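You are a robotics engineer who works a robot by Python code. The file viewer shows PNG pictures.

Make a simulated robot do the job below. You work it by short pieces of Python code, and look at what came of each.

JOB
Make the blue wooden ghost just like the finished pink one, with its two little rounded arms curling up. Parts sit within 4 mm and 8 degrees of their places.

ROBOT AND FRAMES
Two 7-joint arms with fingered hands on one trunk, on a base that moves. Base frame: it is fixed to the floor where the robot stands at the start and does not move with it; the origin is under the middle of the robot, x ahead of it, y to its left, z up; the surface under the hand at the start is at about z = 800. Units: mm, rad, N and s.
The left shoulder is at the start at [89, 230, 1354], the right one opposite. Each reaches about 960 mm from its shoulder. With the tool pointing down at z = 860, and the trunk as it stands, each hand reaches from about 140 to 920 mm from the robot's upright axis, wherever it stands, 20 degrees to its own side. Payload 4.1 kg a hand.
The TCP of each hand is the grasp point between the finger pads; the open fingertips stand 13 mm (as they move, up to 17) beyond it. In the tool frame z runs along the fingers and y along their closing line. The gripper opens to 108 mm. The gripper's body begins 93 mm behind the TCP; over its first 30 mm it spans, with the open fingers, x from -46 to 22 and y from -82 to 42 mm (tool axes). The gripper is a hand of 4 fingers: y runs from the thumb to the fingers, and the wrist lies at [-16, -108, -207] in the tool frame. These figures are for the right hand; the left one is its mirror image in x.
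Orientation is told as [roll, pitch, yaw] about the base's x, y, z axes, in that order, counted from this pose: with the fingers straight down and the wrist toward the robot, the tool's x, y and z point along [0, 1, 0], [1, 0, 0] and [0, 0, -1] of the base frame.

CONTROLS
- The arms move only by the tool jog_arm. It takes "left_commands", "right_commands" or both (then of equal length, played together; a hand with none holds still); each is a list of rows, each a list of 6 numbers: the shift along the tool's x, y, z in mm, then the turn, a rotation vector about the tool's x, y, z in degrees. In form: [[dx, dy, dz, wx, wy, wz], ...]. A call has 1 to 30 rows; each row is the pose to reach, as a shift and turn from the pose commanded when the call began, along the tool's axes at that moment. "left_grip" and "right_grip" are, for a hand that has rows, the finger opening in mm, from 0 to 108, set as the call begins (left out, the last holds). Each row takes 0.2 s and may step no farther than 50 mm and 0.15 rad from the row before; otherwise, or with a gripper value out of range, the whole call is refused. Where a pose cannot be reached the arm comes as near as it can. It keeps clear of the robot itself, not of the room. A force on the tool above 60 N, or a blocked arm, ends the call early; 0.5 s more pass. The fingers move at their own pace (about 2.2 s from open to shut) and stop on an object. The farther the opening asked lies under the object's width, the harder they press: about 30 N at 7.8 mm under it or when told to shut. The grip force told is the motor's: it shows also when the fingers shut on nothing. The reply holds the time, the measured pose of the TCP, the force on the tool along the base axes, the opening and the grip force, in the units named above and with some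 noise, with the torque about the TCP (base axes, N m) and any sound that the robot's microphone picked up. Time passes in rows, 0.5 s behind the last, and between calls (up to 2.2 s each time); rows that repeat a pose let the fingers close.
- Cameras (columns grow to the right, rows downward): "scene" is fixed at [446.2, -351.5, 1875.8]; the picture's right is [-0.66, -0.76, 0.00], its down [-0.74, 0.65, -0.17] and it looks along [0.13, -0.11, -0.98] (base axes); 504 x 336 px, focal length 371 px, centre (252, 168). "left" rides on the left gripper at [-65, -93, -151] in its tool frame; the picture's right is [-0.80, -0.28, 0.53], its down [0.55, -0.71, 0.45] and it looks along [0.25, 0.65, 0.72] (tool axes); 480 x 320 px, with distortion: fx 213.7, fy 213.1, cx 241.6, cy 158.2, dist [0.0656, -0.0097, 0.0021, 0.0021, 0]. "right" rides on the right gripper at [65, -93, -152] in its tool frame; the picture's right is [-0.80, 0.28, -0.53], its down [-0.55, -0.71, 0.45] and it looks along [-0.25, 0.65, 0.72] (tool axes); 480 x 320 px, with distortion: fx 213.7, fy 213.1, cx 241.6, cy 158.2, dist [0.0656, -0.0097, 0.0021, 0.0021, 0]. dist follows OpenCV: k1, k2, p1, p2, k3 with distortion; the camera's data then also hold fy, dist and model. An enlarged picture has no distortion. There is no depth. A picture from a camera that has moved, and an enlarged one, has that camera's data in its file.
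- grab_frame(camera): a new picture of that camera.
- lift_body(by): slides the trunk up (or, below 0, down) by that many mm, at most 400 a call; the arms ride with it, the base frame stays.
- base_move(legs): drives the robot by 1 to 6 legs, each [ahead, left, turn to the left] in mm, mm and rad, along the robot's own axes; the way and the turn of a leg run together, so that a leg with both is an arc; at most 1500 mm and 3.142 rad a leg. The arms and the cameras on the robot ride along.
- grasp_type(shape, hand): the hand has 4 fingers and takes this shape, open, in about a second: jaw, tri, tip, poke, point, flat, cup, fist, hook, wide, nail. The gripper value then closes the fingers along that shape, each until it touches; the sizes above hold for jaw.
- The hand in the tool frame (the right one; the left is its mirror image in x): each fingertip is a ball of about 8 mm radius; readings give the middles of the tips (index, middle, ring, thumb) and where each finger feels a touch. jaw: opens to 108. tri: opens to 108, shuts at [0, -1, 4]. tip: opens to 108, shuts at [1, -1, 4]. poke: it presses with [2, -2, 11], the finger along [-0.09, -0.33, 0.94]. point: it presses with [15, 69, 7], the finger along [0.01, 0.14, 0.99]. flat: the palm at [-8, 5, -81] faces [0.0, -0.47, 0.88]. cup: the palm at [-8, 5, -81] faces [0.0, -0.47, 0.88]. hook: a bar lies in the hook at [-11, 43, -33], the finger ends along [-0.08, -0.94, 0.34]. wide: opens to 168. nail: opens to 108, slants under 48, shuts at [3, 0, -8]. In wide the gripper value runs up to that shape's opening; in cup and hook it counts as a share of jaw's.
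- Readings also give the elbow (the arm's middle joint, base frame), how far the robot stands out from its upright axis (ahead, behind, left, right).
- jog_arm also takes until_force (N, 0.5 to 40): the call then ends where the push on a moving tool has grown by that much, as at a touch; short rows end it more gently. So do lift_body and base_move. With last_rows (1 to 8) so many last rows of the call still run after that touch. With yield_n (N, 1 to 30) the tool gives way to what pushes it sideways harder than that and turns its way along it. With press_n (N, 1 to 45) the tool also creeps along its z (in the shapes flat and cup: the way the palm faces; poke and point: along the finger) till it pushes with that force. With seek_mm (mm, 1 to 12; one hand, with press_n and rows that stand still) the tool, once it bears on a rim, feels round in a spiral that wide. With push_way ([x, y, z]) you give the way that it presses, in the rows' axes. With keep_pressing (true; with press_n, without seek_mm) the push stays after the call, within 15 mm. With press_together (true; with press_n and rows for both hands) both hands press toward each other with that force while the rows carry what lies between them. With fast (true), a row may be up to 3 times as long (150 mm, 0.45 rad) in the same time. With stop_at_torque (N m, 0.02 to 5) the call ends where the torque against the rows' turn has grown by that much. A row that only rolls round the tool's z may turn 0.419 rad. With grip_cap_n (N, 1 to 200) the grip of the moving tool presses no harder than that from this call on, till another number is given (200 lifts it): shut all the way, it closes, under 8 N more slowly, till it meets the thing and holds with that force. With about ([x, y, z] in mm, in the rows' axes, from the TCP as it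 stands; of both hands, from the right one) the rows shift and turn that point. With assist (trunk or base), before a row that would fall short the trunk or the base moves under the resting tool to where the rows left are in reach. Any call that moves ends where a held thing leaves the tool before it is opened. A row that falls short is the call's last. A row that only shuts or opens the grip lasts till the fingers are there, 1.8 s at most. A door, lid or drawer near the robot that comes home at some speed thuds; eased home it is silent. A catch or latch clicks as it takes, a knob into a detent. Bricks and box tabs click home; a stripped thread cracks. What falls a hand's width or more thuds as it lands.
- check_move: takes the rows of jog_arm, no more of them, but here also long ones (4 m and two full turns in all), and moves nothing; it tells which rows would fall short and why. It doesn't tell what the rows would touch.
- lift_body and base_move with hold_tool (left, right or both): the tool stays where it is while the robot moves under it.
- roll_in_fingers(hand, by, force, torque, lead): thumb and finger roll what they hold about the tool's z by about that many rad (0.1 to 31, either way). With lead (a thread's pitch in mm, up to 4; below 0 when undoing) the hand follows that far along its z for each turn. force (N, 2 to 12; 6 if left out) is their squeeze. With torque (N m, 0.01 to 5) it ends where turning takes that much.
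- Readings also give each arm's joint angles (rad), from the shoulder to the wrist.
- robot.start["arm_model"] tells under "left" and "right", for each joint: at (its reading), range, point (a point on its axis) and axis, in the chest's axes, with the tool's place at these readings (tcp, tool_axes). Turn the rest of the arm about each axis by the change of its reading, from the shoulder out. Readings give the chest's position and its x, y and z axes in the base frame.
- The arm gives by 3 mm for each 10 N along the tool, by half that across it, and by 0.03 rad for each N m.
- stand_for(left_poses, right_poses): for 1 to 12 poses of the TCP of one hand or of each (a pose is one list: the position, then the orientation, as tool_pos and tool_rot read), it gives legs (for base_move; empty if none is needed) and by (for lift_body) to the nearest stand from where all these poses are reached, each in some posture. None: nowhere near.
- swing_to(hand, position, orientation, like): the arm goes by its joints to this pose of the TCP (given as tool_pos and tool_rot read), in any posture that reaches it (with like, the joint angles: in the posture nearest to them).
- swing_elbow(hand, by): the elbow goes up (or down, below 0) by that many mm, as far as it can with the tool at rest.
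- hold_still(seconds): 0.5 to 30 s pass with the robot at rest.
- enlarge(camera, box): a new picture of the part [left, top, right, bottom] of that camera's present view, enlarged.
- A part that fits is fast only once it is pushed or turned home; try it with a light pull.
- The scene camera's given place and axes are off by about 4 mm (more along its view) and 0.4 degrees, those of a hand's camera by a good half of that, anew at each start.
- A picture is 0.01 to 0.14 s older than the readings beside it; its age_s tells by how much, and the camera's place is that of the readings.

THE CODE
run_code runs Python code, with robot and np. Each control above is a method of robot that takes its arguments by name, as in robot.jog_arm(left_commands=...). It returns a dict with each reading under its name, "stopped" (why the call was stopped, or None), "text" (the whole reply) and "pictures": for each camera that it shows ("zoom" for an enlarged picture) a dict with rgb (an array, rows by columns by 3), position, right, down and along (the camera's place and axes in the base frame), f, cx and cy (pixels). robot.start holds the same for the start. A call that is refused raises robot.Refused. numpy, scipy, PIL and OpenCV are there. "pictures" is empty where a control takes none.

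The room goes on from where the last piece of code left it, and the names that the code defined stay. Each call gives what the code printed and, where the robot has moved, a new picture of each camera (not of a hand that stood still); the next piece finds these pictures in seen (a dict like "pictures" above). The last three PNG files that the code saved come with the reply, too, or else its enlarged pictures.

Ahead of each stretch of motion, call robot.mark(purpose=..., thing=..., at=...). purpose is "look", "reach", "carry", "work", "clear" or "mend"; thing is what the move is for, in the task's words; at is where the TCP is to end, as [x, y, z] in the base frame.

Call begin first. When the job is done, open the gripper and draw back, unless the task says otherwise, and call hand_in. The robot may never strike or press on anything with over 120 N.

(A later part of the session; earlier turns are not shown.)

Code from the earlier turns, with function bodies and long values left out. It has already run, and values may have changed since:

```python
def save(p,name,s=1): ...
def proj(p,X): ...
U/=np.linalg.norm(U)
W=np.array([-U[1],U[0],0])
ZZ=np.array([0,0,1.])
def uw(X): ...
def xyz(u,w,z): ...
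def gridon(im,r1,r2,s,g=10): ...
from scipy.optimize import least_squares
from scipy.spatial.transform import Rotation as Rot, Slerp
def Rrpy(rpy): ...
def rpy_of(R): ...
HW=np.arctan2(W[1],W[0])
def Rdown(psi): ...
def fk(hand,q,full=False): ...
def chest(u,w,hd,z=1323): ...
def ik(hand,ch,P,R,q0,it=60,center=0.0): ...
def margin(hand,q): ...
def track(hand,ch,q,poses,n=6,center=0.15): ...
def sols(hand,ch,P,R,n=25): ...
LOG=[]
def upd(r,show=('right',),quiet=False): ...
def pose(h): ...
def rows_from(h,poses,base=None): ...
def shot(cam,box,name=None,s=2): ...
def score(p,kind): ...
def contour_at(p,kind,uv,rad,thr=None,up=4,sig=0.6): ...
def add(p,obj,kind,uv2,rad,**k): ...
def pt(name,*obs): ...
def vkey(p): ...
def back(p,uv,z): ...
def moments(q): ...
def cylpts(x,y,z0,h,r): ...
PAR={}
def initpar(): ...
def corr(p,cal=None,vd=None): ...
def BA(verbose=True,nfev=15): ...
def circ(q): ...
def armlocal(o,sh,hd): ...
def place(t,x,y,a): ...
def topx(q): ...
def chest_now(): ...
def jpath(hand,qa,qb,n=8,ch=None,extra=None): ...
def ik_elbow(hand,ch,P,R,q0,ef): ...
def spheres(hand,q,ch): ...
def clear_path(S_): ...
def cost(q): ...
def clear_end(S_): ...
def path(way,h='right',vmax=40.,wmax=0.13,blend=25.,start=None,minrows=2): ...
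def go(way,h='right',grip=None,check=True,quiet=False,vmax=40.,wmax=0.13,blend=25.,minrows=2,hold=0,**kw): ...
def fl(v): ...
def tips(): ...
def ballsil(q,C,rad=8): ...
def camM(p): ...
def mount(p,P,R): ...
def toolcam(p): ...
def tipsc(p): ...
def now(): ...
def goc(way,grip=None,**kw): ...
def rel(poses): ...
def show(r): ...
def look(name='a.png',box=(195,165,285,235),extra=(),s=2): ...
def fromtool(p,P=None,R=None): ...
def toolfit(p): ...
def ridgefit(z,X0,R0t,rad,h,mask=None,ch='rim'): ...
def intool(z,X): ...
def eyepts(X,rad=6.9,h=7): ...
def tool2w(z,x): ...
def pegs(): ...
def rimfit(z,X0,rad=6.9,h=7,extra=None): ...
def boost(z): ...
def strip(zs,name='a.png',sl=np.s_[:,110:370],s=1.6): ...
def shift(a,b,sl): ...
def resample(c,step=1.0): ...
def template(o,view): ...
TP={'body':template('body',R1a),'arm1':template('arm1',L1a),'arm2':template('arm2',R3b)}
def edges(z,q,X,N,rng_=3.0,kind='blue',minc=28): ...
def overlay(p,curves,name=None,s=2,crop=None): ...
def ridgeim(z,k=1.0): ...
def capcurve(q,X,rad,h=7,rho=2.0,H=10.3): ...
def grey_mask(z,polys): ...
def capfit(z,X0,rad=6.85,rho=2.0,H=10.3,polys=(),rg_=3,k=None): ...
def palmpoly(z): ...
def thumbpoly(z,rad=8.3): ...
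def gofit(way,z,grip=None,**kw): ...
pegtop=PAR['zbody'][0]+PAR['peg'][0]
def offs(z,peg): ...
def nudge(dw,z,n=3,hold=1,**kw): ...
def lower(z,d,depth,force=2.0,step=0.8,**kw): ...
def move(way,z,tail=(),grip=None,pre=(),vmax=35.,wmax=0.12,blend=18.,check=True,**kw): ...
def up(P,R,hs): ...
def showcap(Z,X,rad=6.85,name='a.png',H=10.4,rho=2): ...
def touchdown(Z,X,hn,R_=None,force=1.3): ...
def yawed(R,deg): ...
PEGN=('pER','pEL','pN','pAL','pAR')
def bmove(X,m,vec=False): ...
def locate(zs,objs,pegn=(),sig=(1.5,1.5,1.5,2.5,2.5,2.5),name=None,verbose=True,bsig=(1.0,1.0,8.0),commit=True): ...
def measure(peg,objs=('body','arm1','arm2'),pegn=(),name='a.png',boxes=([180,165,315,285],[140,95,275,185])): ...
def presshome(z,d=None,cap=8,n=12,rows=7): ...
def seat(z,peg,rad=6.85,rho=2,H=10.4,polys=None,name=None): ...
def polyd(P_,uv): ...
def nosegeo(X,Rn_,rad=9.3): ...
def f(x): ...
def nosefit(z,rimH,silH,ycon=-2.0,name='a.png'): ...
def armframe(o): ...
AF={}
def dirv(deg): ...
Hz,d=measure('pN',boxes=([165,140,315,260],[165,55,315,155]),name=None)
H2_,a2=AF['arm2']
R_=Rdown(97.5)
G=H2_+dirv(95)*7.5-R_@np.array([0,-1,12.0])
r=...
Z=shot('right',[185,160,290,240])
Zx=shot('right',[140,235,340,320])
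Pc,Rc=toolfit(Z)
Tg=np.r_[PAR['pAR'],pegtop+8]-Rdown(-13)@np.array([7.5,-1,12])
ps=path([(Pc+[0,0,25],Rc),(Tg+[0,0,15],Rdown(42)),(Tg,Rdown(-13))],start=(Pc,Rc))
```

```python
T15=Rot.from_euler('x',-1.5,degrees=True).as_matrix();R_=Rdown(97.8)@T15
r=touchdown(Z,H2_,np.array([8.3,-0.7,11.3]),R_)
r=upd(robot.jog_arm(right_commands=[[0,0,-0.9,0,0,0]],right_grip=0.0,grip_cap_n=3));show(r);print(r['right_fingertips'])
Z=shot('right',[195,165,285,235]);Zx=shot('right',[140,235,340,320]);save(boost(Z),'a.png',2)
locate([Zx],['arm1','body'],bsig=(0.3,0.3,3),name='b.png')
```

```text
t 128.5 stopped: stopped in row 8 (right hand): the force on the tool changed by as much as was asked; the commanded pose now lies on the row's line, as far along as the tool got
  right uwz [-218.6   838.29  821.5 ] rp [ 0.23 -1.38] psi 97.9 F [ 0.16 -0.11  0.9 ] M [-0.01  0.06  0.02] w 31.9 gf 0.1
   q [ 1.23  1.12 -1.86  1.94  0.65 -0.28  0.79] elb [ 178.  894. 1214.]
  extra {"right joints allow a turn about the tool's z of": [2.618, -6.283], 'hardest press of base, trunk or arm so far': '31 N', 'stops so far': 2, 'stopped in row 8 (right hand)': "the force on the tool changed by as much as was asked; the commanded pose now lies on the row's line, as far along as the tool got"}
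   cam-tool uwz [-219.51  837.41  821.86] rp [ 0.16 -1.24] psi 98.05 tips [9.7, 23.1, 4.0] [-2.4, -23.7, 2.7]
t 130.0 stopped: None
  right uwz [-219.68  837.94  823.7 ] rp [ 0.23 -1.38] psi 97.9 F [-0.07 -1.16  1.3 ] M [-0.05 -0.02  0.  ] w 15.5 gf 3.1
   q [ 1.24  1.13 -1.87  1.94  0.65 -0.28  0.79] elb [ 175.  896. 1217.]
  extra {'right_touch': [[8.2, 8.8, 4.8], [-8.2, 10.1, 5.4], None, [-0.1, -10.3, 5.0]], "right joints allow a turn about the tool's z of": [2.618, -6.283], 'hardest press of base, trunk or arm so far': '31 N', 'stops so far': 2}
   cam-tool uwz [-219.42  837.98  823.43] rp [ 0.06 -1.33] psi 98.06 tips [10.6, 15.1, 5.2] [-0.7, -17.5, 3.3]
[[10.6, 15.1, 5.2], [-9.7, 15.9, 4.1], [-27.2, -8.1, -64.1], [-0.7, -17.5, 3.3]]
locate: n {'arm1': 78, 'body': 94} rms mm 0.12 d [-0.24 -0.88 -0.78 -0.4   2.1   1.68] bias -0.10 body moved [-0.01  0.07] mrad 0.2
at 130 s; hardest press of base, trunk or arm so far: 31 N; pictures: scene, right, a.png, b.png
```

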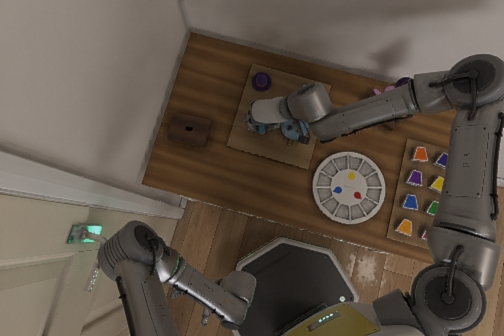

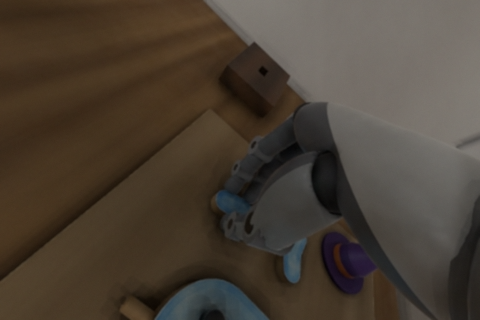

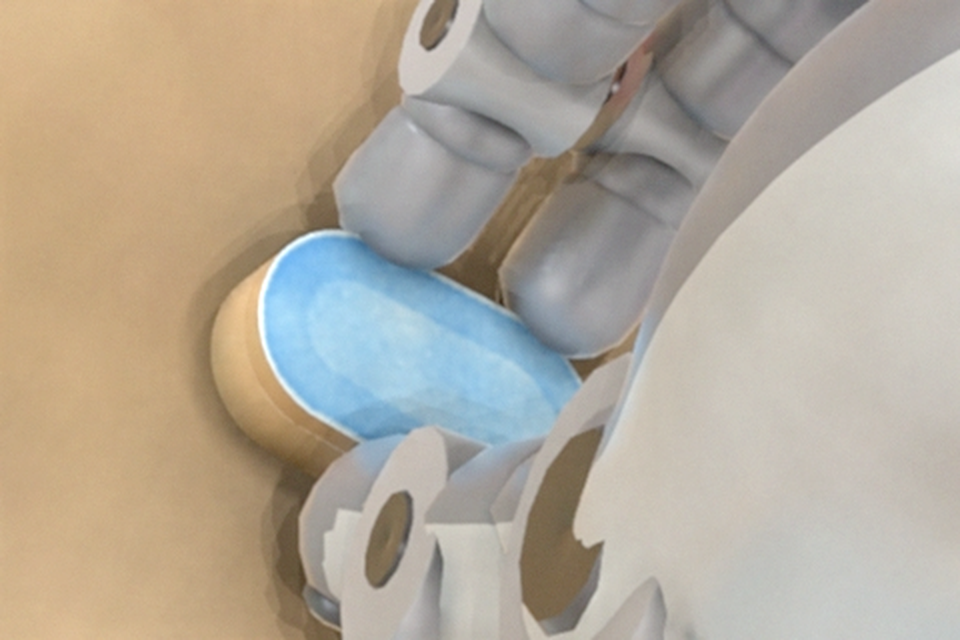

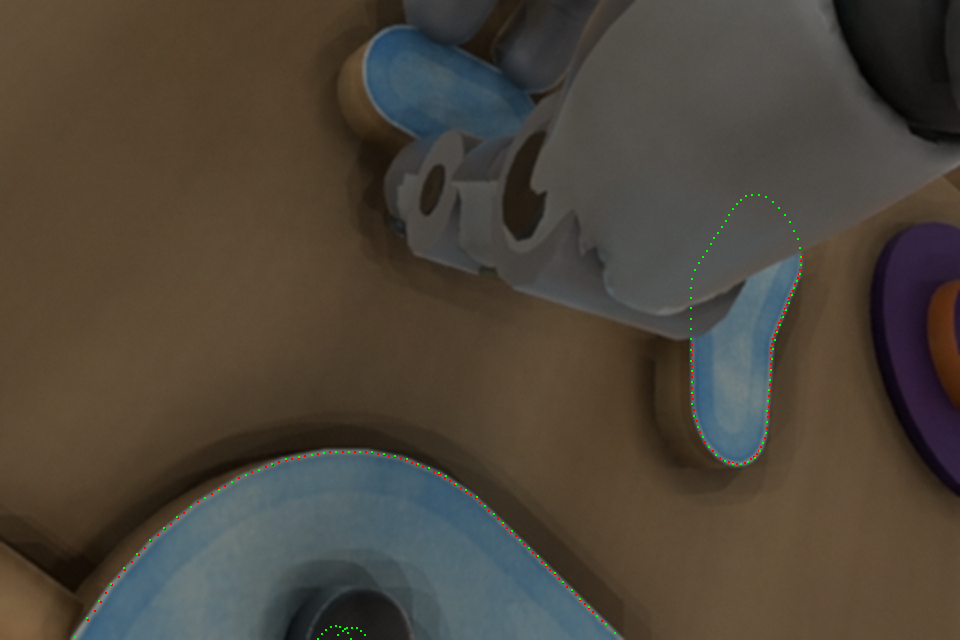

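```python
print('board in tool before',toolfit(Z)[0][2]-PAR['zb'][0])
r=upd(robot.jog_arm(right_commands=[[0,0,d,0,0,0] for d in (1.5,3,3.5,3.5,2)]));show(r);print(r['right_fingertips'])
Z=shot('right',[195,165,285,235]);Zx=shot('right',[140,235,340,320])
locate([Zx],['arm1','body'],bsig=(0.3,0.3,3));print('board in tool',toolfit(Z)[0][2]-PAR['zb'][0])
def armlocalT(o):
    Hh,a=AF[o];Ra=np.array([dirv(a),dirv(a+90),ZZ]).T;return (TP[o][0]-Hh)@Ra,TP[o][1]@Ra
ALT={o:armlocalT(o) for o in AF}
def armfit(z,o,X0,a0,name=None,tilt=np.eye(3)):
    q=corr(z);x=np.zeros(3)
    def geo(x):
        Ra=tilt@np.array([dirv(a0+x[2]),dirv(a0+x[2]+90),ZZ]).T;return ALT[o][0]@Ra.T+X0+[x[0],x[1],0],ALT[o][1]@Ra.T
    for rg_ in (3,1.2,0.7):
        X,N=geo(x);uv,ix=edges(z,q,X,N,rg_)
        def f(x):
            X,N=geo(x);u=proj(q,X[ix]);n=proj(q,X[ix]+N[ix]*0.1+0)-u;t=proj(q,X[ix]+np.cross(ZZ,N[ix])*0.1)-u;t/=np.linalg.norm(t,axis=1)[:,None]
            return ((uv-u)*np.c_[t[:,1],-t[:,0]]).sum(1)*190/q['f']/0.15
        s=least_squares(f,x,loss='cauchy',f_scale=1 if rg_<2 else 5);x=s.x
    print('armfit n',len(ix),'median mm %.2f'%(np.median(np.abs(s.fun))*0.15),'shift',uw(np.r_[x[:2],0])[:2],'turn %.1f'%x[2])
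    if name: overlay(boost(z),[(uv,(255,0,0)),(proj(q,geo(x)[0]),(0,160,0))],name,2)
    return X0+[x[0],x[1],0],a0+x[2]
Xa,aa=armfit(Z,'arm2',H2_,a2,'a.png');held=intool(Z,Xa);print(held,aa);Zg=Z;Rg=toolfit(Z)[1]
```

```text
board in tool before 14.019248544289667
t 131.2 stopped: None
  right uwz [-219.6   838.25  820.5 ] rp [ 0.11 -1.38] psi 97.9 F [1.17 0.65 2.9 ] M [-0.03 -0.01  0.01] w 15.4 gf 3.5
   q [ 1.23  1.12 -1.86  1.94  0.65 -0.28  0.79] elb [ 176.  893. 1216.]
  extra {'right_touch': [[9.2, 8.5, 5.3], [-8.5, 10.6, 5.2], None, [-0.4, -11.4, 4.6]], "right joints allow a turn about the tool's z of": [2.618, -6.283], 'hardest press of base, trunk or arm so far': '31 N', 'stops so far': 2}
   cam-tool uwz [-219.45  838.5   822.2 ] rp [-0.   -1.27] psi 97.96 tips [9.7, 14.3, 3.4] [-0.7, -17.5, 3.3]
[[9.7, 14.3, 3.4], [-9.7, 15.9, 4.1], [-26.9, -7.9, -65.3], [-0.7, -17.5, 3.3]]
locate: n {'arm1': 80, 'body': 91} rms mm 0.12 d [-0.3  -1.71 -0.5  -0.09  1.62  1.06] bias -0.10 body moved [-0.06  0.03] mrad 0.0
board in tool 12.925148419433299
armfit n 41 median mm 0.04 shift [ 1.95 -0.18] turn 4.3
[ 9.43 -2.69 12.86] 86.06468134552503
at 131 s; hardest press of base, trunk or arm so far: 31 N; pictures: scene, a.png
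```

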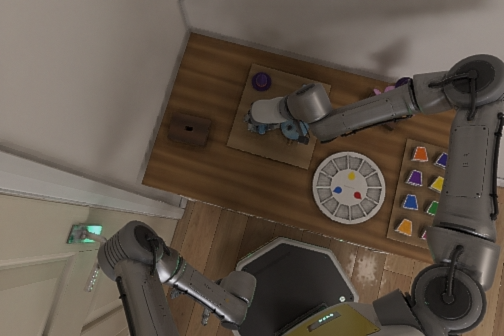

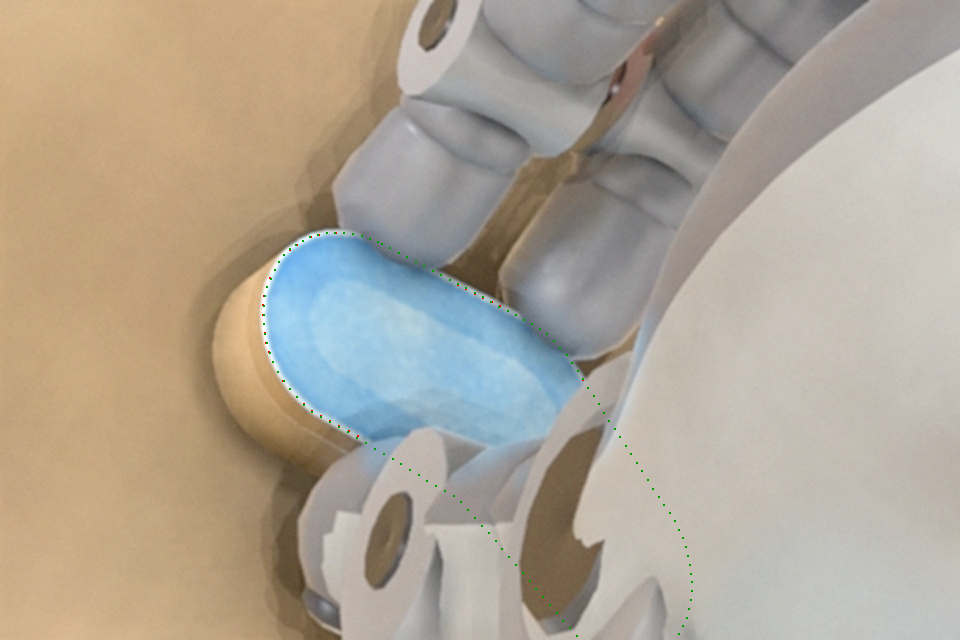

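```python
held=np.array([9.15,-2.3,13.5])
def beta():
    a=uw(np.r_[PAR['pAR']-PAR['pAL'],0]);b=uw(np.r_[PAR['pER']-PAR['pEL'],0]);return np.degrees(np.arctan2((a+b)[1],(a+b)[0]))
print('beta',beta());dA=beta()-24.7-aa
Pc,Rc=toolfit(Z);R_=yawed(Rc,dA);Tg=np.r_[PAR['pAR'],pegtop]-R_@held
robot.mark(purpose='carry',thing='first arm',at=fl(Tg-[0,0,4.7]))
r=move([(Pc+[0,0,42],yawed(Rc,-8)),(Tg+[0,0,25],R_),(Tg+[0,0,16],R_)],Z,pre=up(Pc,Rc,(2,7)),tail=up(Tg,R_,(11,8,6,5.5)),vmax=32,wmax=0.135,blend=12)
Hz=shot('right',[160,130,310,260]);save(boost(Hz),'a.png',2);H1=shot('right',[195,165,285,235]);save(boost(H1),'b.png',2)
```

```text
beta -2.6995224918706513
t 133.2 stopped: stopped in row 8 (right hand): the held thing left the tool; the commanded pose is now the measured one
  right uwz [-201.75  847.93  864.8 ] rp [ 0.29 -1.38] psi 74.9 F [ 0.28  0.41 -0.1 ] M [-0.01  0.01  0.02] w 2.8 gf 0.0
   q [ 1.08  1.22 -1.62  2.11  0.48 -0.66  1.18] elb [ 224.  892. 1201.]
  extra {"right joints allow a turn about the tool's z of": [2.094, -0.698], 'hardest press of base, trunk or arm so far': '31 N', 'stops so far': 2, 'stopped in row 8 (right hand)': 'the held thing left the tool; the commanded pose is now the measured one'}
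   cam-tool uwz [-202.81  847.14  865.45] rp [ 0.22 -1.45] psi 75.08 tips [8.4, 8.7, 4.9] [0.8, -9.4, 4.5]
at 133 s; hardest press of base, trunk or arm so far: 31 N; pictures: scene, right, a.png, b.png
```

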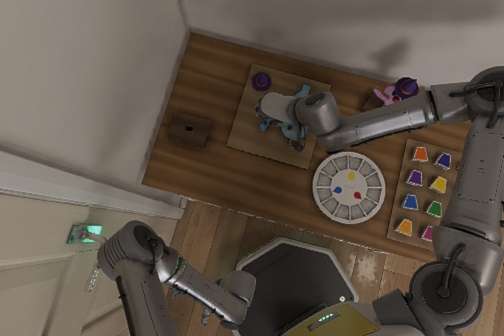

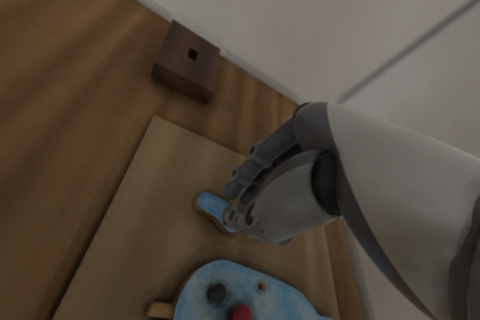

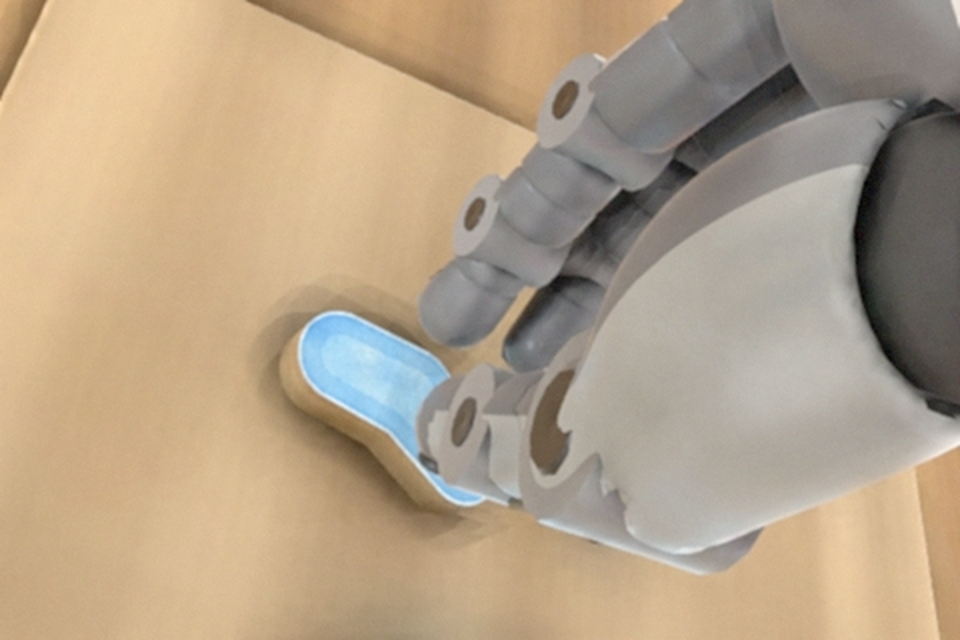

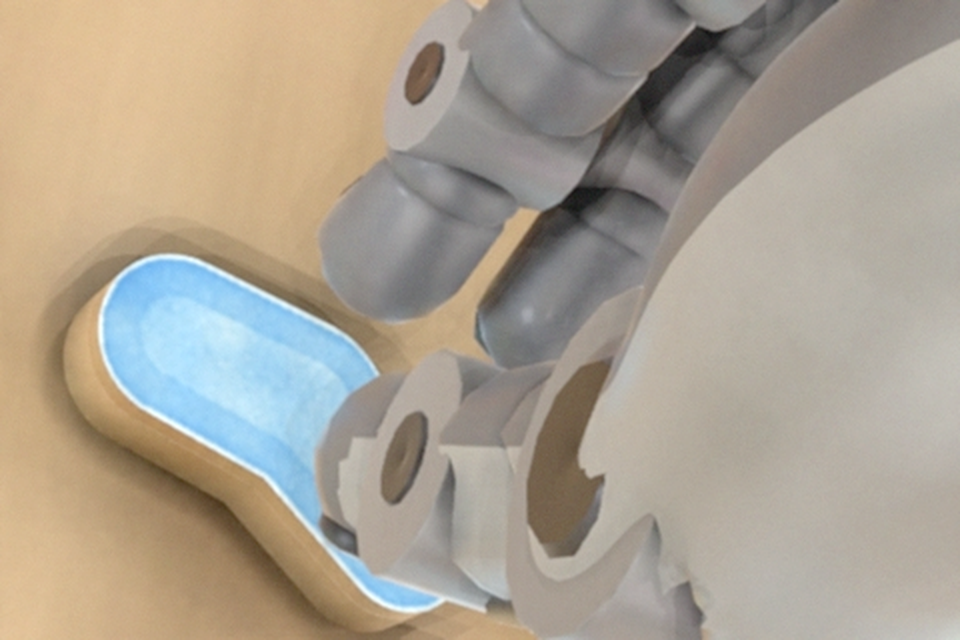

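```python
Zx=shot('right',[130,235,300,320]);locate([Zx],['body'],bsig=(0.2,0.2,2))
q=corr(Hz);c1=back(q,np.array([335,352])/2,PAR['zarm'][0])[0];c2=back(q,np.array([462,478])/2,PAR['zarm'][0])[0];dd=uw(c2-c1);a0=np.degrees(np.arctan2(dd[1],dd[0]));print(uw(c1),a0,np.linalg.norm(dd))
Xa,aa=armfit(Hz,'arm2',np.r_[c1[:2],PAR['zb']],a0);Xa,aa=armfit(Hz,'arm2',Xa,aa,'a.png');print(uw(Xa),aa)
def setarm(o,X,a):
    AF[o]=(X,a);Ra=np.array([dirv(a),dirv(a+90),ZZ]).T;TP[o]=(ALT[o][0]@Ra.T+X,ALT[o][1]@Ra.T)
setarm('arm2',Xa,aa)
```

```text
locate: n {'body': 170} rms mm 0.09 d [ 0.51 -0.3  -1.37 -0.64  0.85  2.01] bias -0.03 body moved [-0.01  0.  ] mrad 1.3
[-217.44  835.68  820.69] 59.21428641487059 37.781525859929516
armfit n 102 median mm 0.05 shift [0.46 1.87] turn 4.0
armfit n 102 median mm 0.05 shift [-0. -0.] turn 0.0
[-216.98  837.56  810.39] 63.25999438439515
at 133 s; hardest press of base, trunk or arm so far: 31 N; pictures: a.png
```

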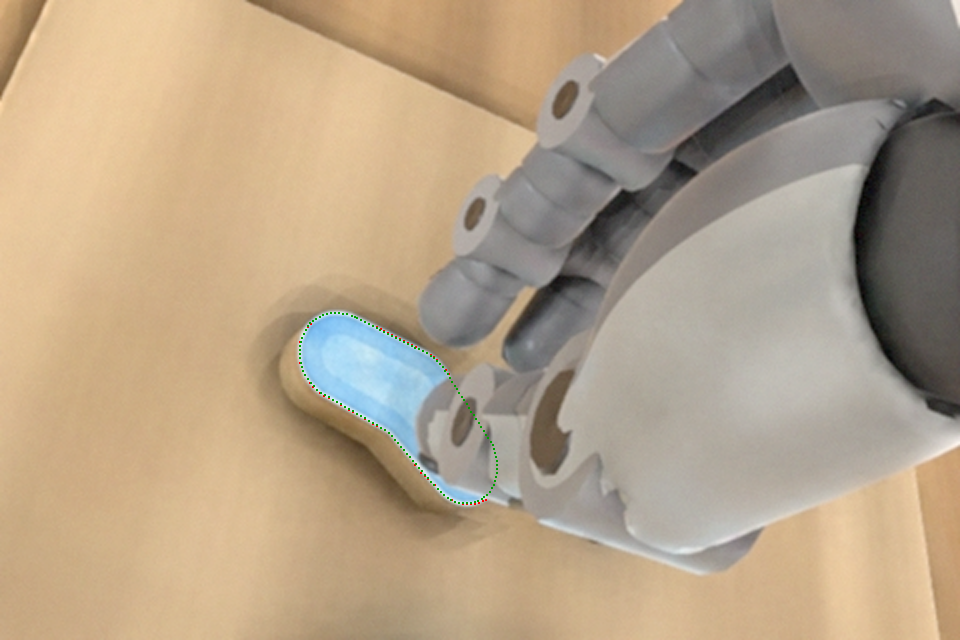

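```python
R_=Rdown(aa+12.5)@T15;hn=np.array([8.0,-1.3,11.0]);G=Xa-R_@hn
robot.mark(purpose='mend',thing='first arm',at=fl(G))
Pc,Rc=toolfit(Hz)
r=move([(G+[0,0,25],R_)],Hz,tail=up(G,R_,(19,15,13)),grip=32,vmax=12,check=False)
Z=shot('right',[185,160,290,240]);Zx=shot('right',[140,235,340,320]);locate([Z,Zx],['arm2','arm1','body'],bsig=(.3,.3,3));print(intool(Z,Xa))
r=touchdown(Z,Xa,hn,R_,force=2.5);print(r['right_fingertips'])
Z=shot('right',[185,160,290,240]);Zx=shot('right',[140,235,340,320]);locate([Z,Zx],['arm2','arm1','body'],bsig=(.3,.3,3),name='a.png');print(intool(Z,Xa))
```

```text
t 134.9 stopped: None
  right uwz [-216.75  845.03  832.8 ] rp [-0.06 -1.55] psi 75.6 F [-0.55  0.62  0.5 ] M [-0.02  0.03  0.02] w 28.6 gf 0.0
   q [ 1.03  1.14 -1.6   2.03  0.42 -0.65  1.19] elb [ 209.  884. 1173.]
  extra {"right joints allow a turn about the tool's z of": [2.094, -6.283], 'hardest press of base, trunk or arm so far': '31 N', 'stops so far': 2}
   cam-tool uwz [-216.8   845.    832.29] rp [-0.1  -1.55] psi 75.64 tips [9.6, 23.8, 4.4] [-1.9, -24.6, 3.5]
locate: n {'arm2': 146, 'arm1': 0, 'body': 162} rms mm 0.13 d [ 1.   -0.97 -1.05 -0.9   0.31  1.51] bias 0.04 body moved [-0.11 -0.2 ] mrad 0.5
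[ 7.36 -2.42 23.51]
t 136.8 stopped: stopped in row 7 (right hand): the force on the tool changed by as much as was asked; the commanded pose now lies on the row's line, as far along as the tool got
  right uwz [-214.46  847.46  821.4 ] rp [ 0.06 -1.66] psi 76.0 F [-1.23 -0.37  1.2 ] M [ 0.02 -0.01  0.  ] w 33.9 gf 0.1
   q [ 1.    1.13 -1.6   2.    0.41 -0.63  1.18] elb [ 211.  886. 1162.]
  extra {"right joints allow a turn about the tool's z of": [2.094, -6.283], 'hardest press of base, trunk or arm so far': '31 N', 'stops so far': 2, 'stopped in row 7 (right hand)': "the force on the tool changed by as much as was asked; the commanded pose now lies on the row's line, as far along as the tool got"}
   cam-tool uwz [-216.05  847.41  823.43] rp [ 0.02 -1.6 ] psi 76.16 tips [9.6, 23.8, 4.4] [-1.8, -24.3, 3.7]
[[9.6, 23.8, 4.4], [-8.3, 23.0, 3.9], [-26.4, -7.8, -59.9], [-1.8, -24.3, 3.7]]
locate: n {'arm2': 158, 'arm1': 0, 'body': 158} rms mm 0.09 d [-0.2  -0.04 -0.39 -0.71  0.03  2.43] bias 0.01 body moved [-0.02 -0.08] mrad -0.9
[ 9.47 -1.43 13.12]
at 137 s; hardest press of base, trunk or arm so far: 31 N; pictures: scene, right, a.png
```

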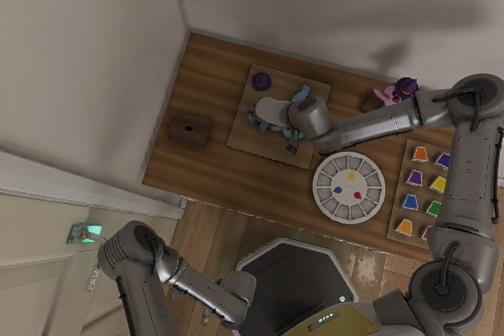

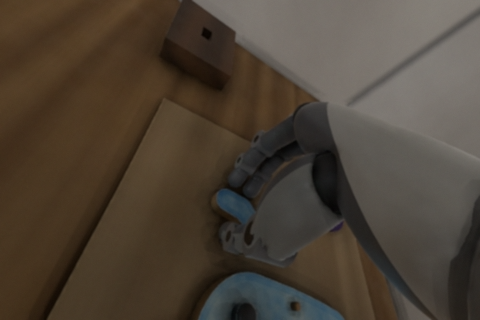

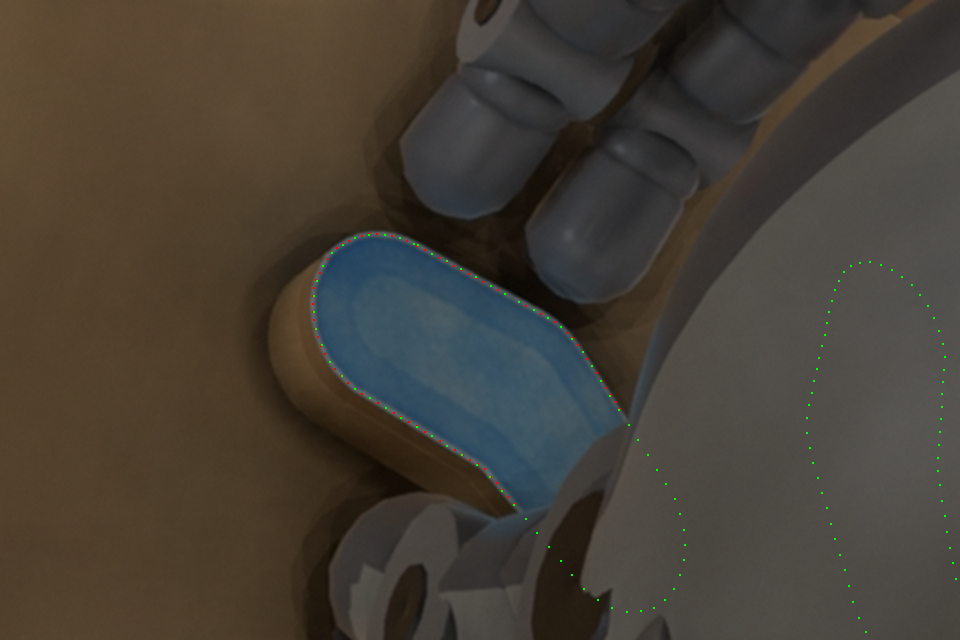

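```python
r=upd(robot.jog_arm(right_commands=[[1.0,0,0,0,0,0]]*5,press_n=6));show(r);print(r['right_fingertips'])
Z=shot('right',[185,160,290,240]);Zx=shot('right',[140,235,340,320]);locate([Z,Zx],['arm2','arm1','body'],bsig=(.3,.3,3));print(intool(Z,Xa));save(boost(Z),'a.png',2)
```

```text
t 138.0 stopped: None
  right uwz [-214.5   846.52  820.9 ] rp [ 0.   -1.26] psi 76.2 F [0.73 0.71 3.8 ] M [-0.02 -0.13  0.01] w 33.7 gf 0.0
   q [ 1.01  1.13 -1.6   2.    0.41 -0.63  1.17] elb [ 208.  890. 1163.]
  extra {'left_mean force': [0.14, 0.01, -0.04], 'right_mean force': [-0.51, -1.79, 5.97], 'right_touch': [None, None, None, [2.5, -27.7, 12.8]], "right joints allow a turn about the tool's z of": [2.094, -6.283], 'hardest press of base, trunk or arm so far': '31 N', 'stops so far': 2}
   cam-tool uwz [-215.11  846.5   821.07] rp [-0.13 -1.4 ] psi 76.25 tips [9.6, 23.8, 4.4] [-1.8, -24.3, 3.7]
[[9.6, 23.8, 4.4], [-8.3, 23.0, 3.9], [-26.4, -7.8, -59.9], [-1.8, -24.3, 3.7]]
locate: n {'arm2': 151, 'arm1': 0, 'body': 157} rms mm 0.08 d [ 1.05 -1.27 -0.59 -0.12  0.46  3.96] bias -0.00 body moved [-0.08 -0.09] mrad -0.6
[ 9.08 -1.4  12.18]
at 138 s; hardest press of base, trunk or arm so far: 31 N; pictures: scene, a.png
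```

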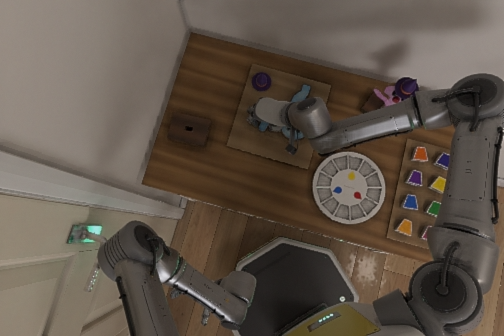

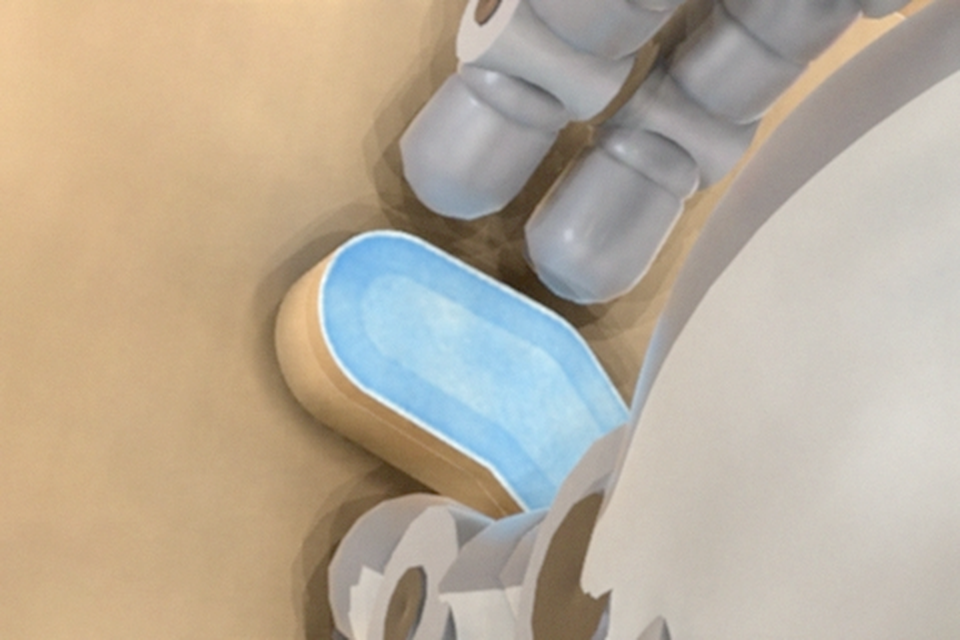

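```python
import inspect
z0=shot('right',[0,0,480,320],'a.png')
z1=shot('right',[170,150,330,290],'b.png')
print(AF)
```

```text
{'arm1': (array([ 711.73, -614.57,  810.39]), np.float64(-0.15542252598861925)), 'arm2': (array([ 653.85, -566.62,  810.39]), np.float64(63.25999438439515))}
at 138 s; hardest press of base, trunk or arm so far: 31 N; pictures: a.png, b.png
```

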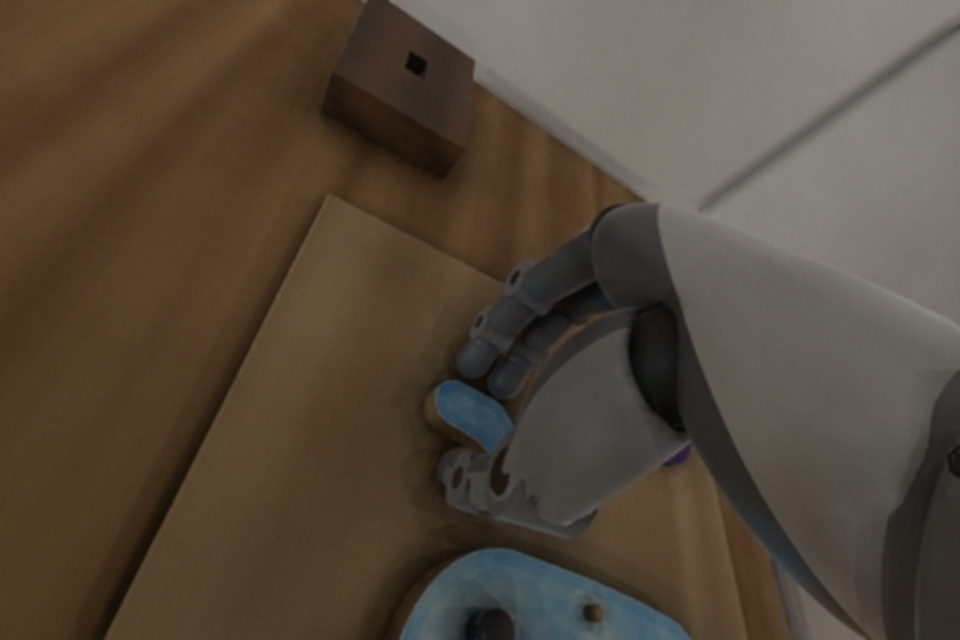

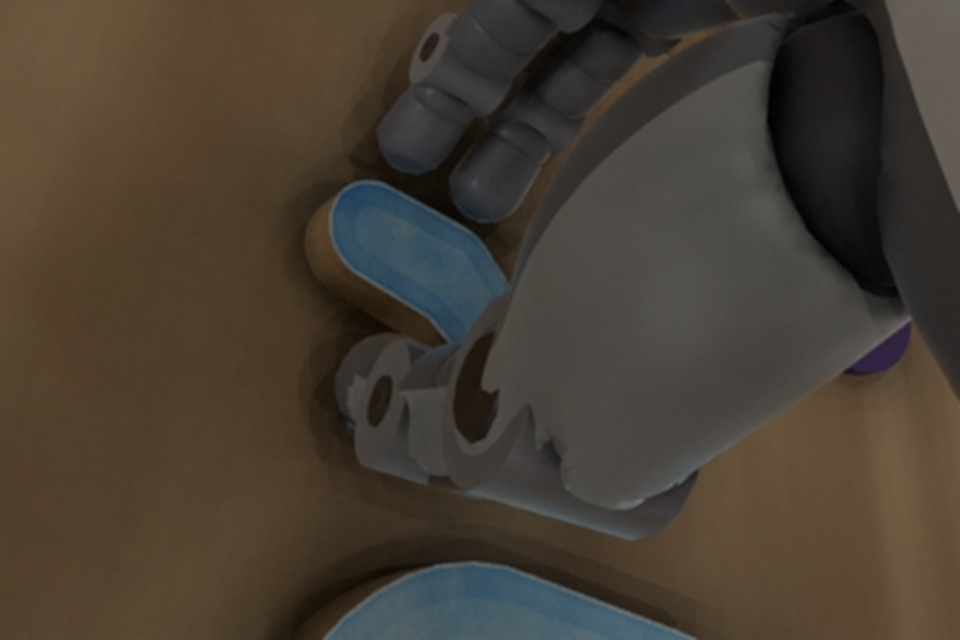

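```python
for L in LOG[-14:]:
    print(L.get('t'),L.get('right_shape'),'w',L.get('right_gripper_width'),'gf',L.get('right_grasp_force'),'F',L.get('right_wrist_force'),'z',L.get('right_tool_pos'),L.get('stopped'))
    print('    ',L.get('right_fingertips'),L.get('right_touch'))
P,R=toolfit(Z);print(R,P);print(pose('right'))
```

```text
114.3 nail w 16.8 gf 3.1 F [2.4, -2.2, 12.0] z [604.6, -652.9, 821.0] None
     [[2.4, 13.5, -8.3], [-8.4, -3.7, -57.9], [-27.0, -5.9, -65.7], [0.8, -16.5, -9.9]] [[4.8, 9.9, -1.8], None, None, [4.2, -11.0, -4.5]]
115.8 nail w 34.7 gf 0.0 F [-0.2, 0.6, 0.5] z [604.4, -655.0, 822.8] None
     [[0.6, 23.0, -8.0], [-9.3, -4.3, -52.4], [-26.9, -7.5, -59.9], [-0.8, -27.9, -9.4]] None
117.1 nail w 29.1 gf 0.0 F [-0.5, 0.2, -0.5] z [603.9, -656.6, 838.0] None
     [[0.7, 21.9, -7.3], [-9.7, -3.9, -51.6], [-26.9, -7.5, -59.9], [-0.4, -23.2, -8.6]] None
120.6 nail w 0.0 gf 11.5 F [0.6, 0.4, 14.0] z [604.7, -653.9, 831.1] None
     [[2.4, 6.5, -9.7], [-9.5, -3.0, -63.9], [-26.7, -4.2, -71.2], [2.6, -5.5, -10.1]] None
122.7 nail w 0.0 gf 12.0 F [-0.8, -0.1, 0.0] z [655.6, -565.4, 852.5] None
     [[3.3, 5.2, -7.2], [-9.5, -3.0, -63.9], [-26.7, -4.2, -71.2], [2.7, -4.0, -8.9]] None
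124.0 tri w 99.6 gf 0.0 F [0.1, -0.6, 0.1] z [655.8, -565.3, 852.4] None
     [[8.3, 58.5, 3.0], [-9.4, 54.2, 4.2], [-26.3, -6.9, -60.8], [-7.4, -55.6, 2.4]] None
126.4 tri w 30.5 gf 0.1 F [0.7, -0.5, 0.1] z [654.9, -563.2, 832.3] None
     [[9.7, 23.1, 4.0], [-10.4, 22.2, 4.0], [-27.9, -7.4, -60.0], [-2.4, -23.7, 2.7]] None
128.5 tri w 31.9 gf 0.1 F [-0.2, 0.0, 0.9] z [655.6, -566.3, 821.5] stopped in row 8 (right hand): the force on the tool changed by as much as was asked; the commanded pose now lies on the row's line, as far along as the tool got
     [[9.7, 23.1, 4.0], [-10.4, 23.3, 4.0], [-27.9, -7.4, -60.0], [-2.4, -23.7, 2.7]] None
130.0 tri w 15.5 gf 3.1 F [-0.6, 1.0, 1.3] z [656.3, -565.4, 823.7] None
     [[10.6, 15.1, 5.2], [-9.7, 15.9, 4.1], [-27.2, -8.1, -64.1], [-0.7, -17.5, 3.3]] [[8.2, 8.8, 4.8], [-8.2, 10.1, 5.4], None, [-0.1, -10.3, 5.0]]
131.2 tri w 15.4 gf 3.5 F [-0.6, -1.2, 2.9] z [656.4, -565.7, 820.5] None
     [[9.7, 14.3, 3.4], [-9.7, 15.9, 4.1], [-26.9, -7.9, -65.3], [-0.7, -17.5, 3.3]] [[9.2, 8.5, 5.3], [-8.5, 10.6, 5.2], None, [-0.4, -11.4, 4.6]]
133.2 tri w 2.8 gf 0.0 F [0.0, -0.5, -0.1] z [647.2, -583.8, 864.8] stopped in row 8 (right hand): the held thing left the tool; the commanded pose is now the measured one
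     [[8.4, 8.7, 4.9], [-8.4, 11.1, 3.0], [-26.4, -7.8, -59.9], [0.8, -9.4, 4.5]] None
134.9 tri w 28.6 gf 0.0 F [0.8, -0.2, 0.5] z [657.9, -572.9, 832.8] None
     [[9.6, 23.8, 4.4], [-8.3, 23.0, 3.9], [-26.4, -7.8, -59.9], [-1.9, -24.6, 3.5]] None
136.8 tri w 33.9 gf 0.1 F [0.8, 1.0, 1.2] z [657.4, -576.2, 821.4] stopped in row 7 (right hand): the force on the tool changed by as much as was asked; the commanded pose now lies on the row's line, as far along as the tool got
     [[9.6, 23.8, 4.4], [-8.3, 23.0, 3.9], [-26.4, -7.8, -59.9], [-1.8, -24.3, 3.7]] None
138.0 tri w 33.7 gf 0.0 F [-0.2, -1.0, 3.8] z [656.9, -575.4, 820.9] None
     [[9.6, 23.8, 4.4], [-8.3, 23.0, 3.9], [-26.4, -7.8, -59.9], [-1.8, -24.3, 3.7]] [None, None, None, [2.5, -27.7, 12.8]]
[[-0.35  0.94  0.02]
 [ 0.94  0.35  0.01]
 [-0.    0.03 -1.  ]] [ 658.07 -574.73  822.6 ]
(array([ 656.9, -575.4,  820.9]), array([[-0.36,  0.93,  0.02],
       [ 0.93,  0.35,  0.01],
       [ 0.  ,  0.02, -1.  ]]))
at 138 s; hardest press of base, trunk or arm so far: 31 N; pictures: none, as the robot has not moved
```

```python
robot.mark(purpose='mend',thing='ghost arm',at=fl(pose('right')[0]))
r=upd(robot.jog_arm(right_commands=[[0,0,-0.3,1.8,0,0]]*7,about=[2.5,-27.7,12.8],right_grip=0.0,grip_cap_n=2.5));show(r)
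print(r['right_fingertips'],r.get('right_touch'),r.get('right_mean force'))
Z=shot('right',[170,150,330,290],'b.png')
```

```text
t 139.7 stopped: None
  right uwz [-216.5  846.8  821.3] rp [0.17 0.29] psi 76.2 F [-1.42 -0.48  5.4 ] M [0.04 0.03 0.04] w 16.3 gf 2.6
   q [ 1.04  1.12 -1.62  2.    0.47 -0.64  1.15] elb [ 199.  890. 1170.]
  extra {'left_mean force': [0.12, 0.08, 0.1], 'right_mean force': [1.16, 0.27, 3.99], 'right_touch': [[8.2, 8.6, 7.1], [-10.4, 10.1, 9.1], None, [-1.6, -13.8, 4.5]], "right joints allow a turn about the tool's z of": [2.269, -0.698], 'hardest press of base, trunk or arm so far': '31 N', 'stops so far': 2}
   cam-tool uwz [-216.23  846.44  820.95] rp [0.08 0.29] psi 76.32 tips [9.2, 13.7, 4.3] [-0.8, -19.9, 3.4]
[[9.2, 13.7, 4.3], [-9.3, 13.9, 4.0], [-26.8, -7.1, -64.0], [-0.8, -19.9, 3.4]] [[8.2, 8.6, 7.1], [-10.4, 10.1, 9.1], None, [-1.6, -13.8, 4.5]] [1.16, 0.27, 3.99]
at 140 s; hardest press of base, trunk or arm so far: 31 N; pictures: scene, right, b.png
```

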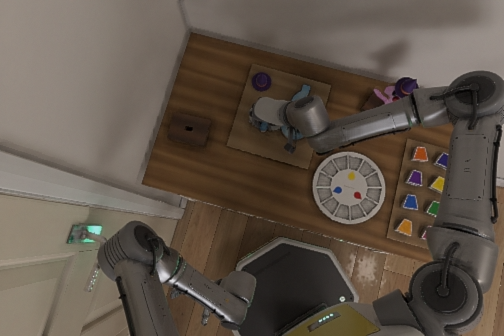

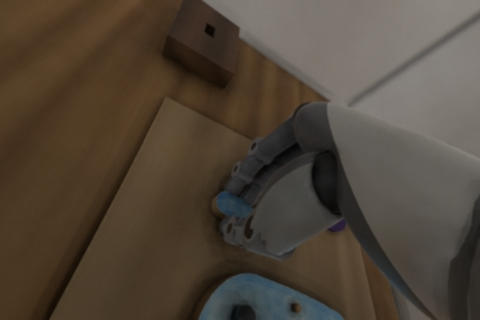

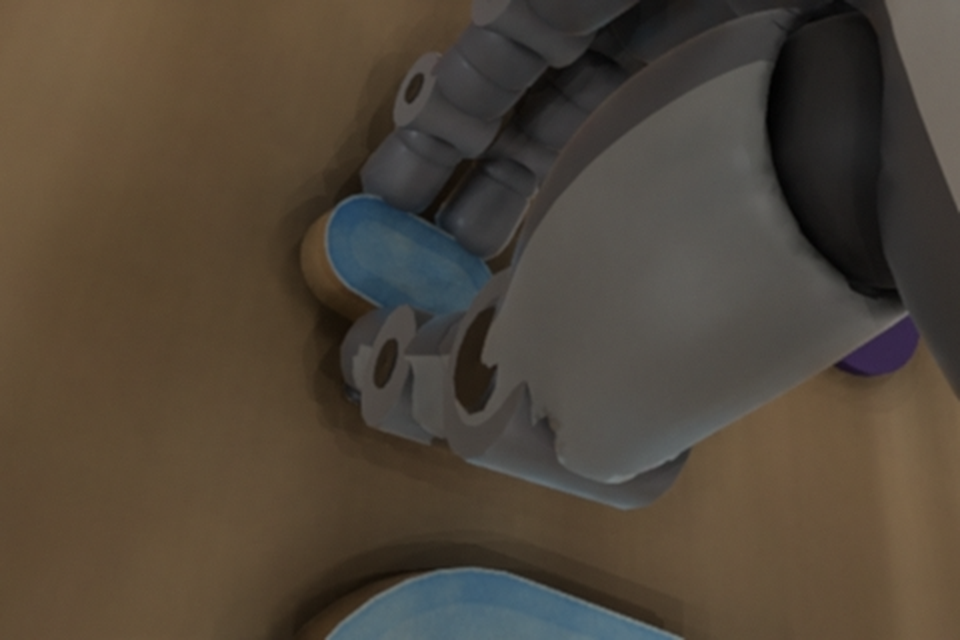

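```python
Zx=shot('right',[150,170,330,320]);
locate([Z,Zx],['body'])
Xa,aa=armfit(Z,'arm2',*AF['arm2']);setarm('arm2',Xa,aa)
held=intool(Z,Xa);P,R=toolfit(Z);heldR=R.T@np.array([dirv(aa),dirv(aa+90),ZZ]).T
print('held',held,uw(Xa),aa);Z0=Z
robot.mark(purpose='carry',thing='ghost arm',at=fl(P+[0,0,14]))
r=move([],Z,pre=up(P,R,[1.5,4,7,10,13,14,14]),check=False)
print(r['right_fingertips'],r.get('right_touch'))
Z=shot('right',[170,150,330,290],'b.png')
```

```text
locate: n {'body': 224} rms mm 0.08 d [ 0.28 -0.96 -1.39 -0.13  0.8  -0.03] bias -0.01 body moved [0.05 0.21] mrad 4.8
armfit n 34 median mm 0.03 shift [ 2.73 -1.06] turn 0.2
held [ 8.66 -4.11 12.24] [-214.25  836.5   810.39] 63.507504992571555
t 141.2 stopped: None
  right uwz [-215.5  844.9  832.2] rp [0.17 0.23] psi 76.2 F [-0.42 -0.08 -0.3 ] M [ 0.02 -0.   -0.02] w 16.0 gf 2.0
   q [ 1.06  1.13 -1.62  2.02  0.5  -0.65  1.15] elb [ 201.  889. 1176.]
  extra {'right_touch': [[9.4, 6.5, 4.4], [-8.9, 8.2, 4.5], None, [-1.0, -13.4, 4.0]], "right joints allow a turn about the tool's z of": [2.094, -0.524], 'hardest press of base, trunk or arm so far': '31 N', 'stops so far': 2}
   cam-tool uwz [-217.05  845.58  833.05] rp [0.18 0.34] psi 76.35 tips [9.2, 13.7, 4.3] [-0.8, -19.9, 3.4]
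[[9.2, 13.7, 4.3], [-8.2, 14.5, 5.3], [-26.2, -7.3, -64.5], [-0.8, -19.9, 3.4]] [[9.4, 6.5, 4.4], [-8.9, 8.2, 4.5], None, [-1.0, -13.4, 4.0]]
at 141 s; hardest press of base, trunk or arm so far: 31 N; pictures: scene, right, b.png
```

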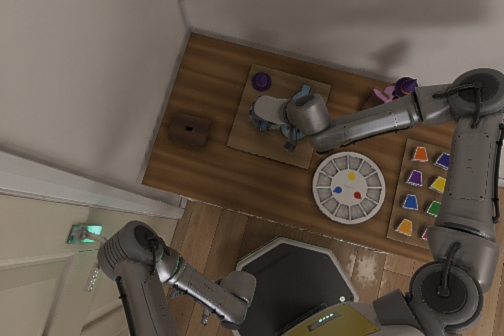

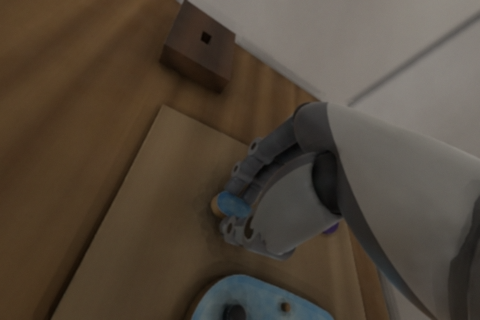

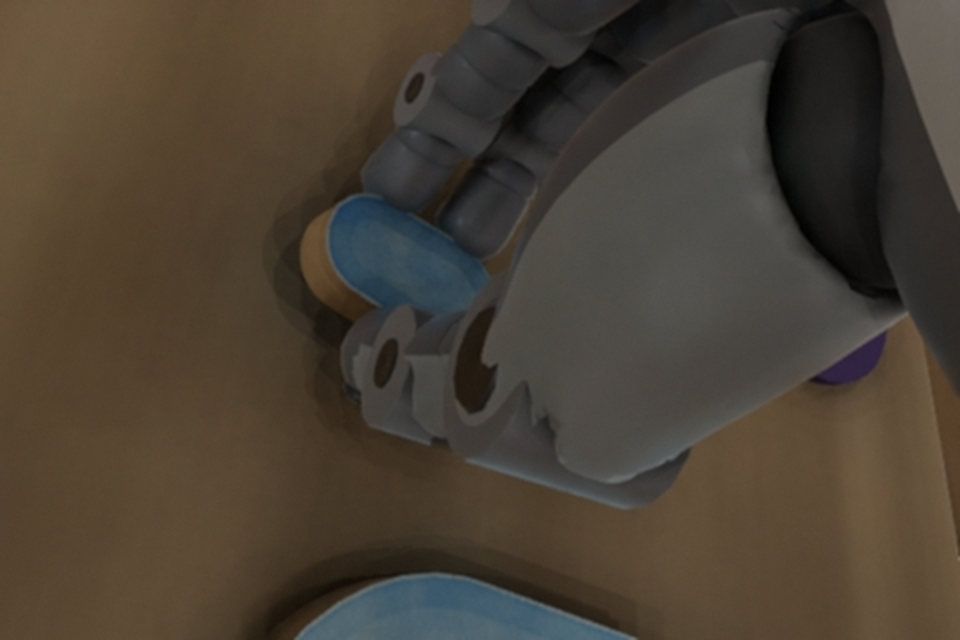

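```python
Zx=shot('right',[150,170,330,320]);locate([Z,Zx],['body'])
P,R=toolfit(Z);Xh=tool2w(Z,held);Ra=R@heldR;a_=np.degrees(np.arctan2(Ra[:,0]@W,Ra[:,0]@U))
print(armfit(Z,'arm2',Xh,a_),Xh,a_)
at=beta()-24.7;Rt=np.array([dirv(at),dirv(at+90),ZZ]).T@heldR.T
G=np.r_[PAR['pAR'],PAR['zbody'][0]]-Rt@held
print('beta',beta(),'G',uw(G),np.degrees(rpy_of(Rt)-[0,0,HW]))
for n in PEGN: print(n,uw(np.r_[PAR[n],0])[:2],'in tool',(np.r_[PAR[n],834]-G)@Rt)
print(uw(P),[ (k,np.round(v,1)) for k,v in PAR.items() if k in('peg','zbody','zarm','zb')])
z0=shot('scene',[215,55,345,175],'a.png')
```

```text
locate: n {'body': 223} rms mm 0.08 d [ 0.46 -0.16 -1.2  -0.34  0.62 -0.18] bias -0.00 body moved [-0.16  0.02] mrad 2.1
armfit n 37 median mm 0.03 shift [-0.21  0.2 ] turn -4.0
(array([ 651.28, -566.91,  822.09]), np.float64(59.58236896270113)) [ 650.99 -566.86  822.09] 63.54701516916964
beta -2.2903318926084255 G [-91.89 902.74 835.77] [  0.04   0.27 -14.2 ]
pER [-112.2   854.34] in tool [  7.82 -51.89   2.02]
pEL [-140.14  855.37] in tool [ 35.16 -57.75   2.07]
pN [-125.13  878.79] in tool [ 26.35 -31.37   1.94]
pAL [-149.19  902.83] in tool [ 55.57 -13.96   1.88]
pAR [-101.32  900.83] in tool [ 8.67 -4.16  1.8 ]
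[-216.49  845.57  834.28] [('zb', array([810.4])), ('zbody', array([823.6])), ('zarm', array([820.7])), ('peg', array([4.7, 2.6]))]
at 141 s; hardest press of base, trunk or arm so far: 31 N; pictures: a.png
```

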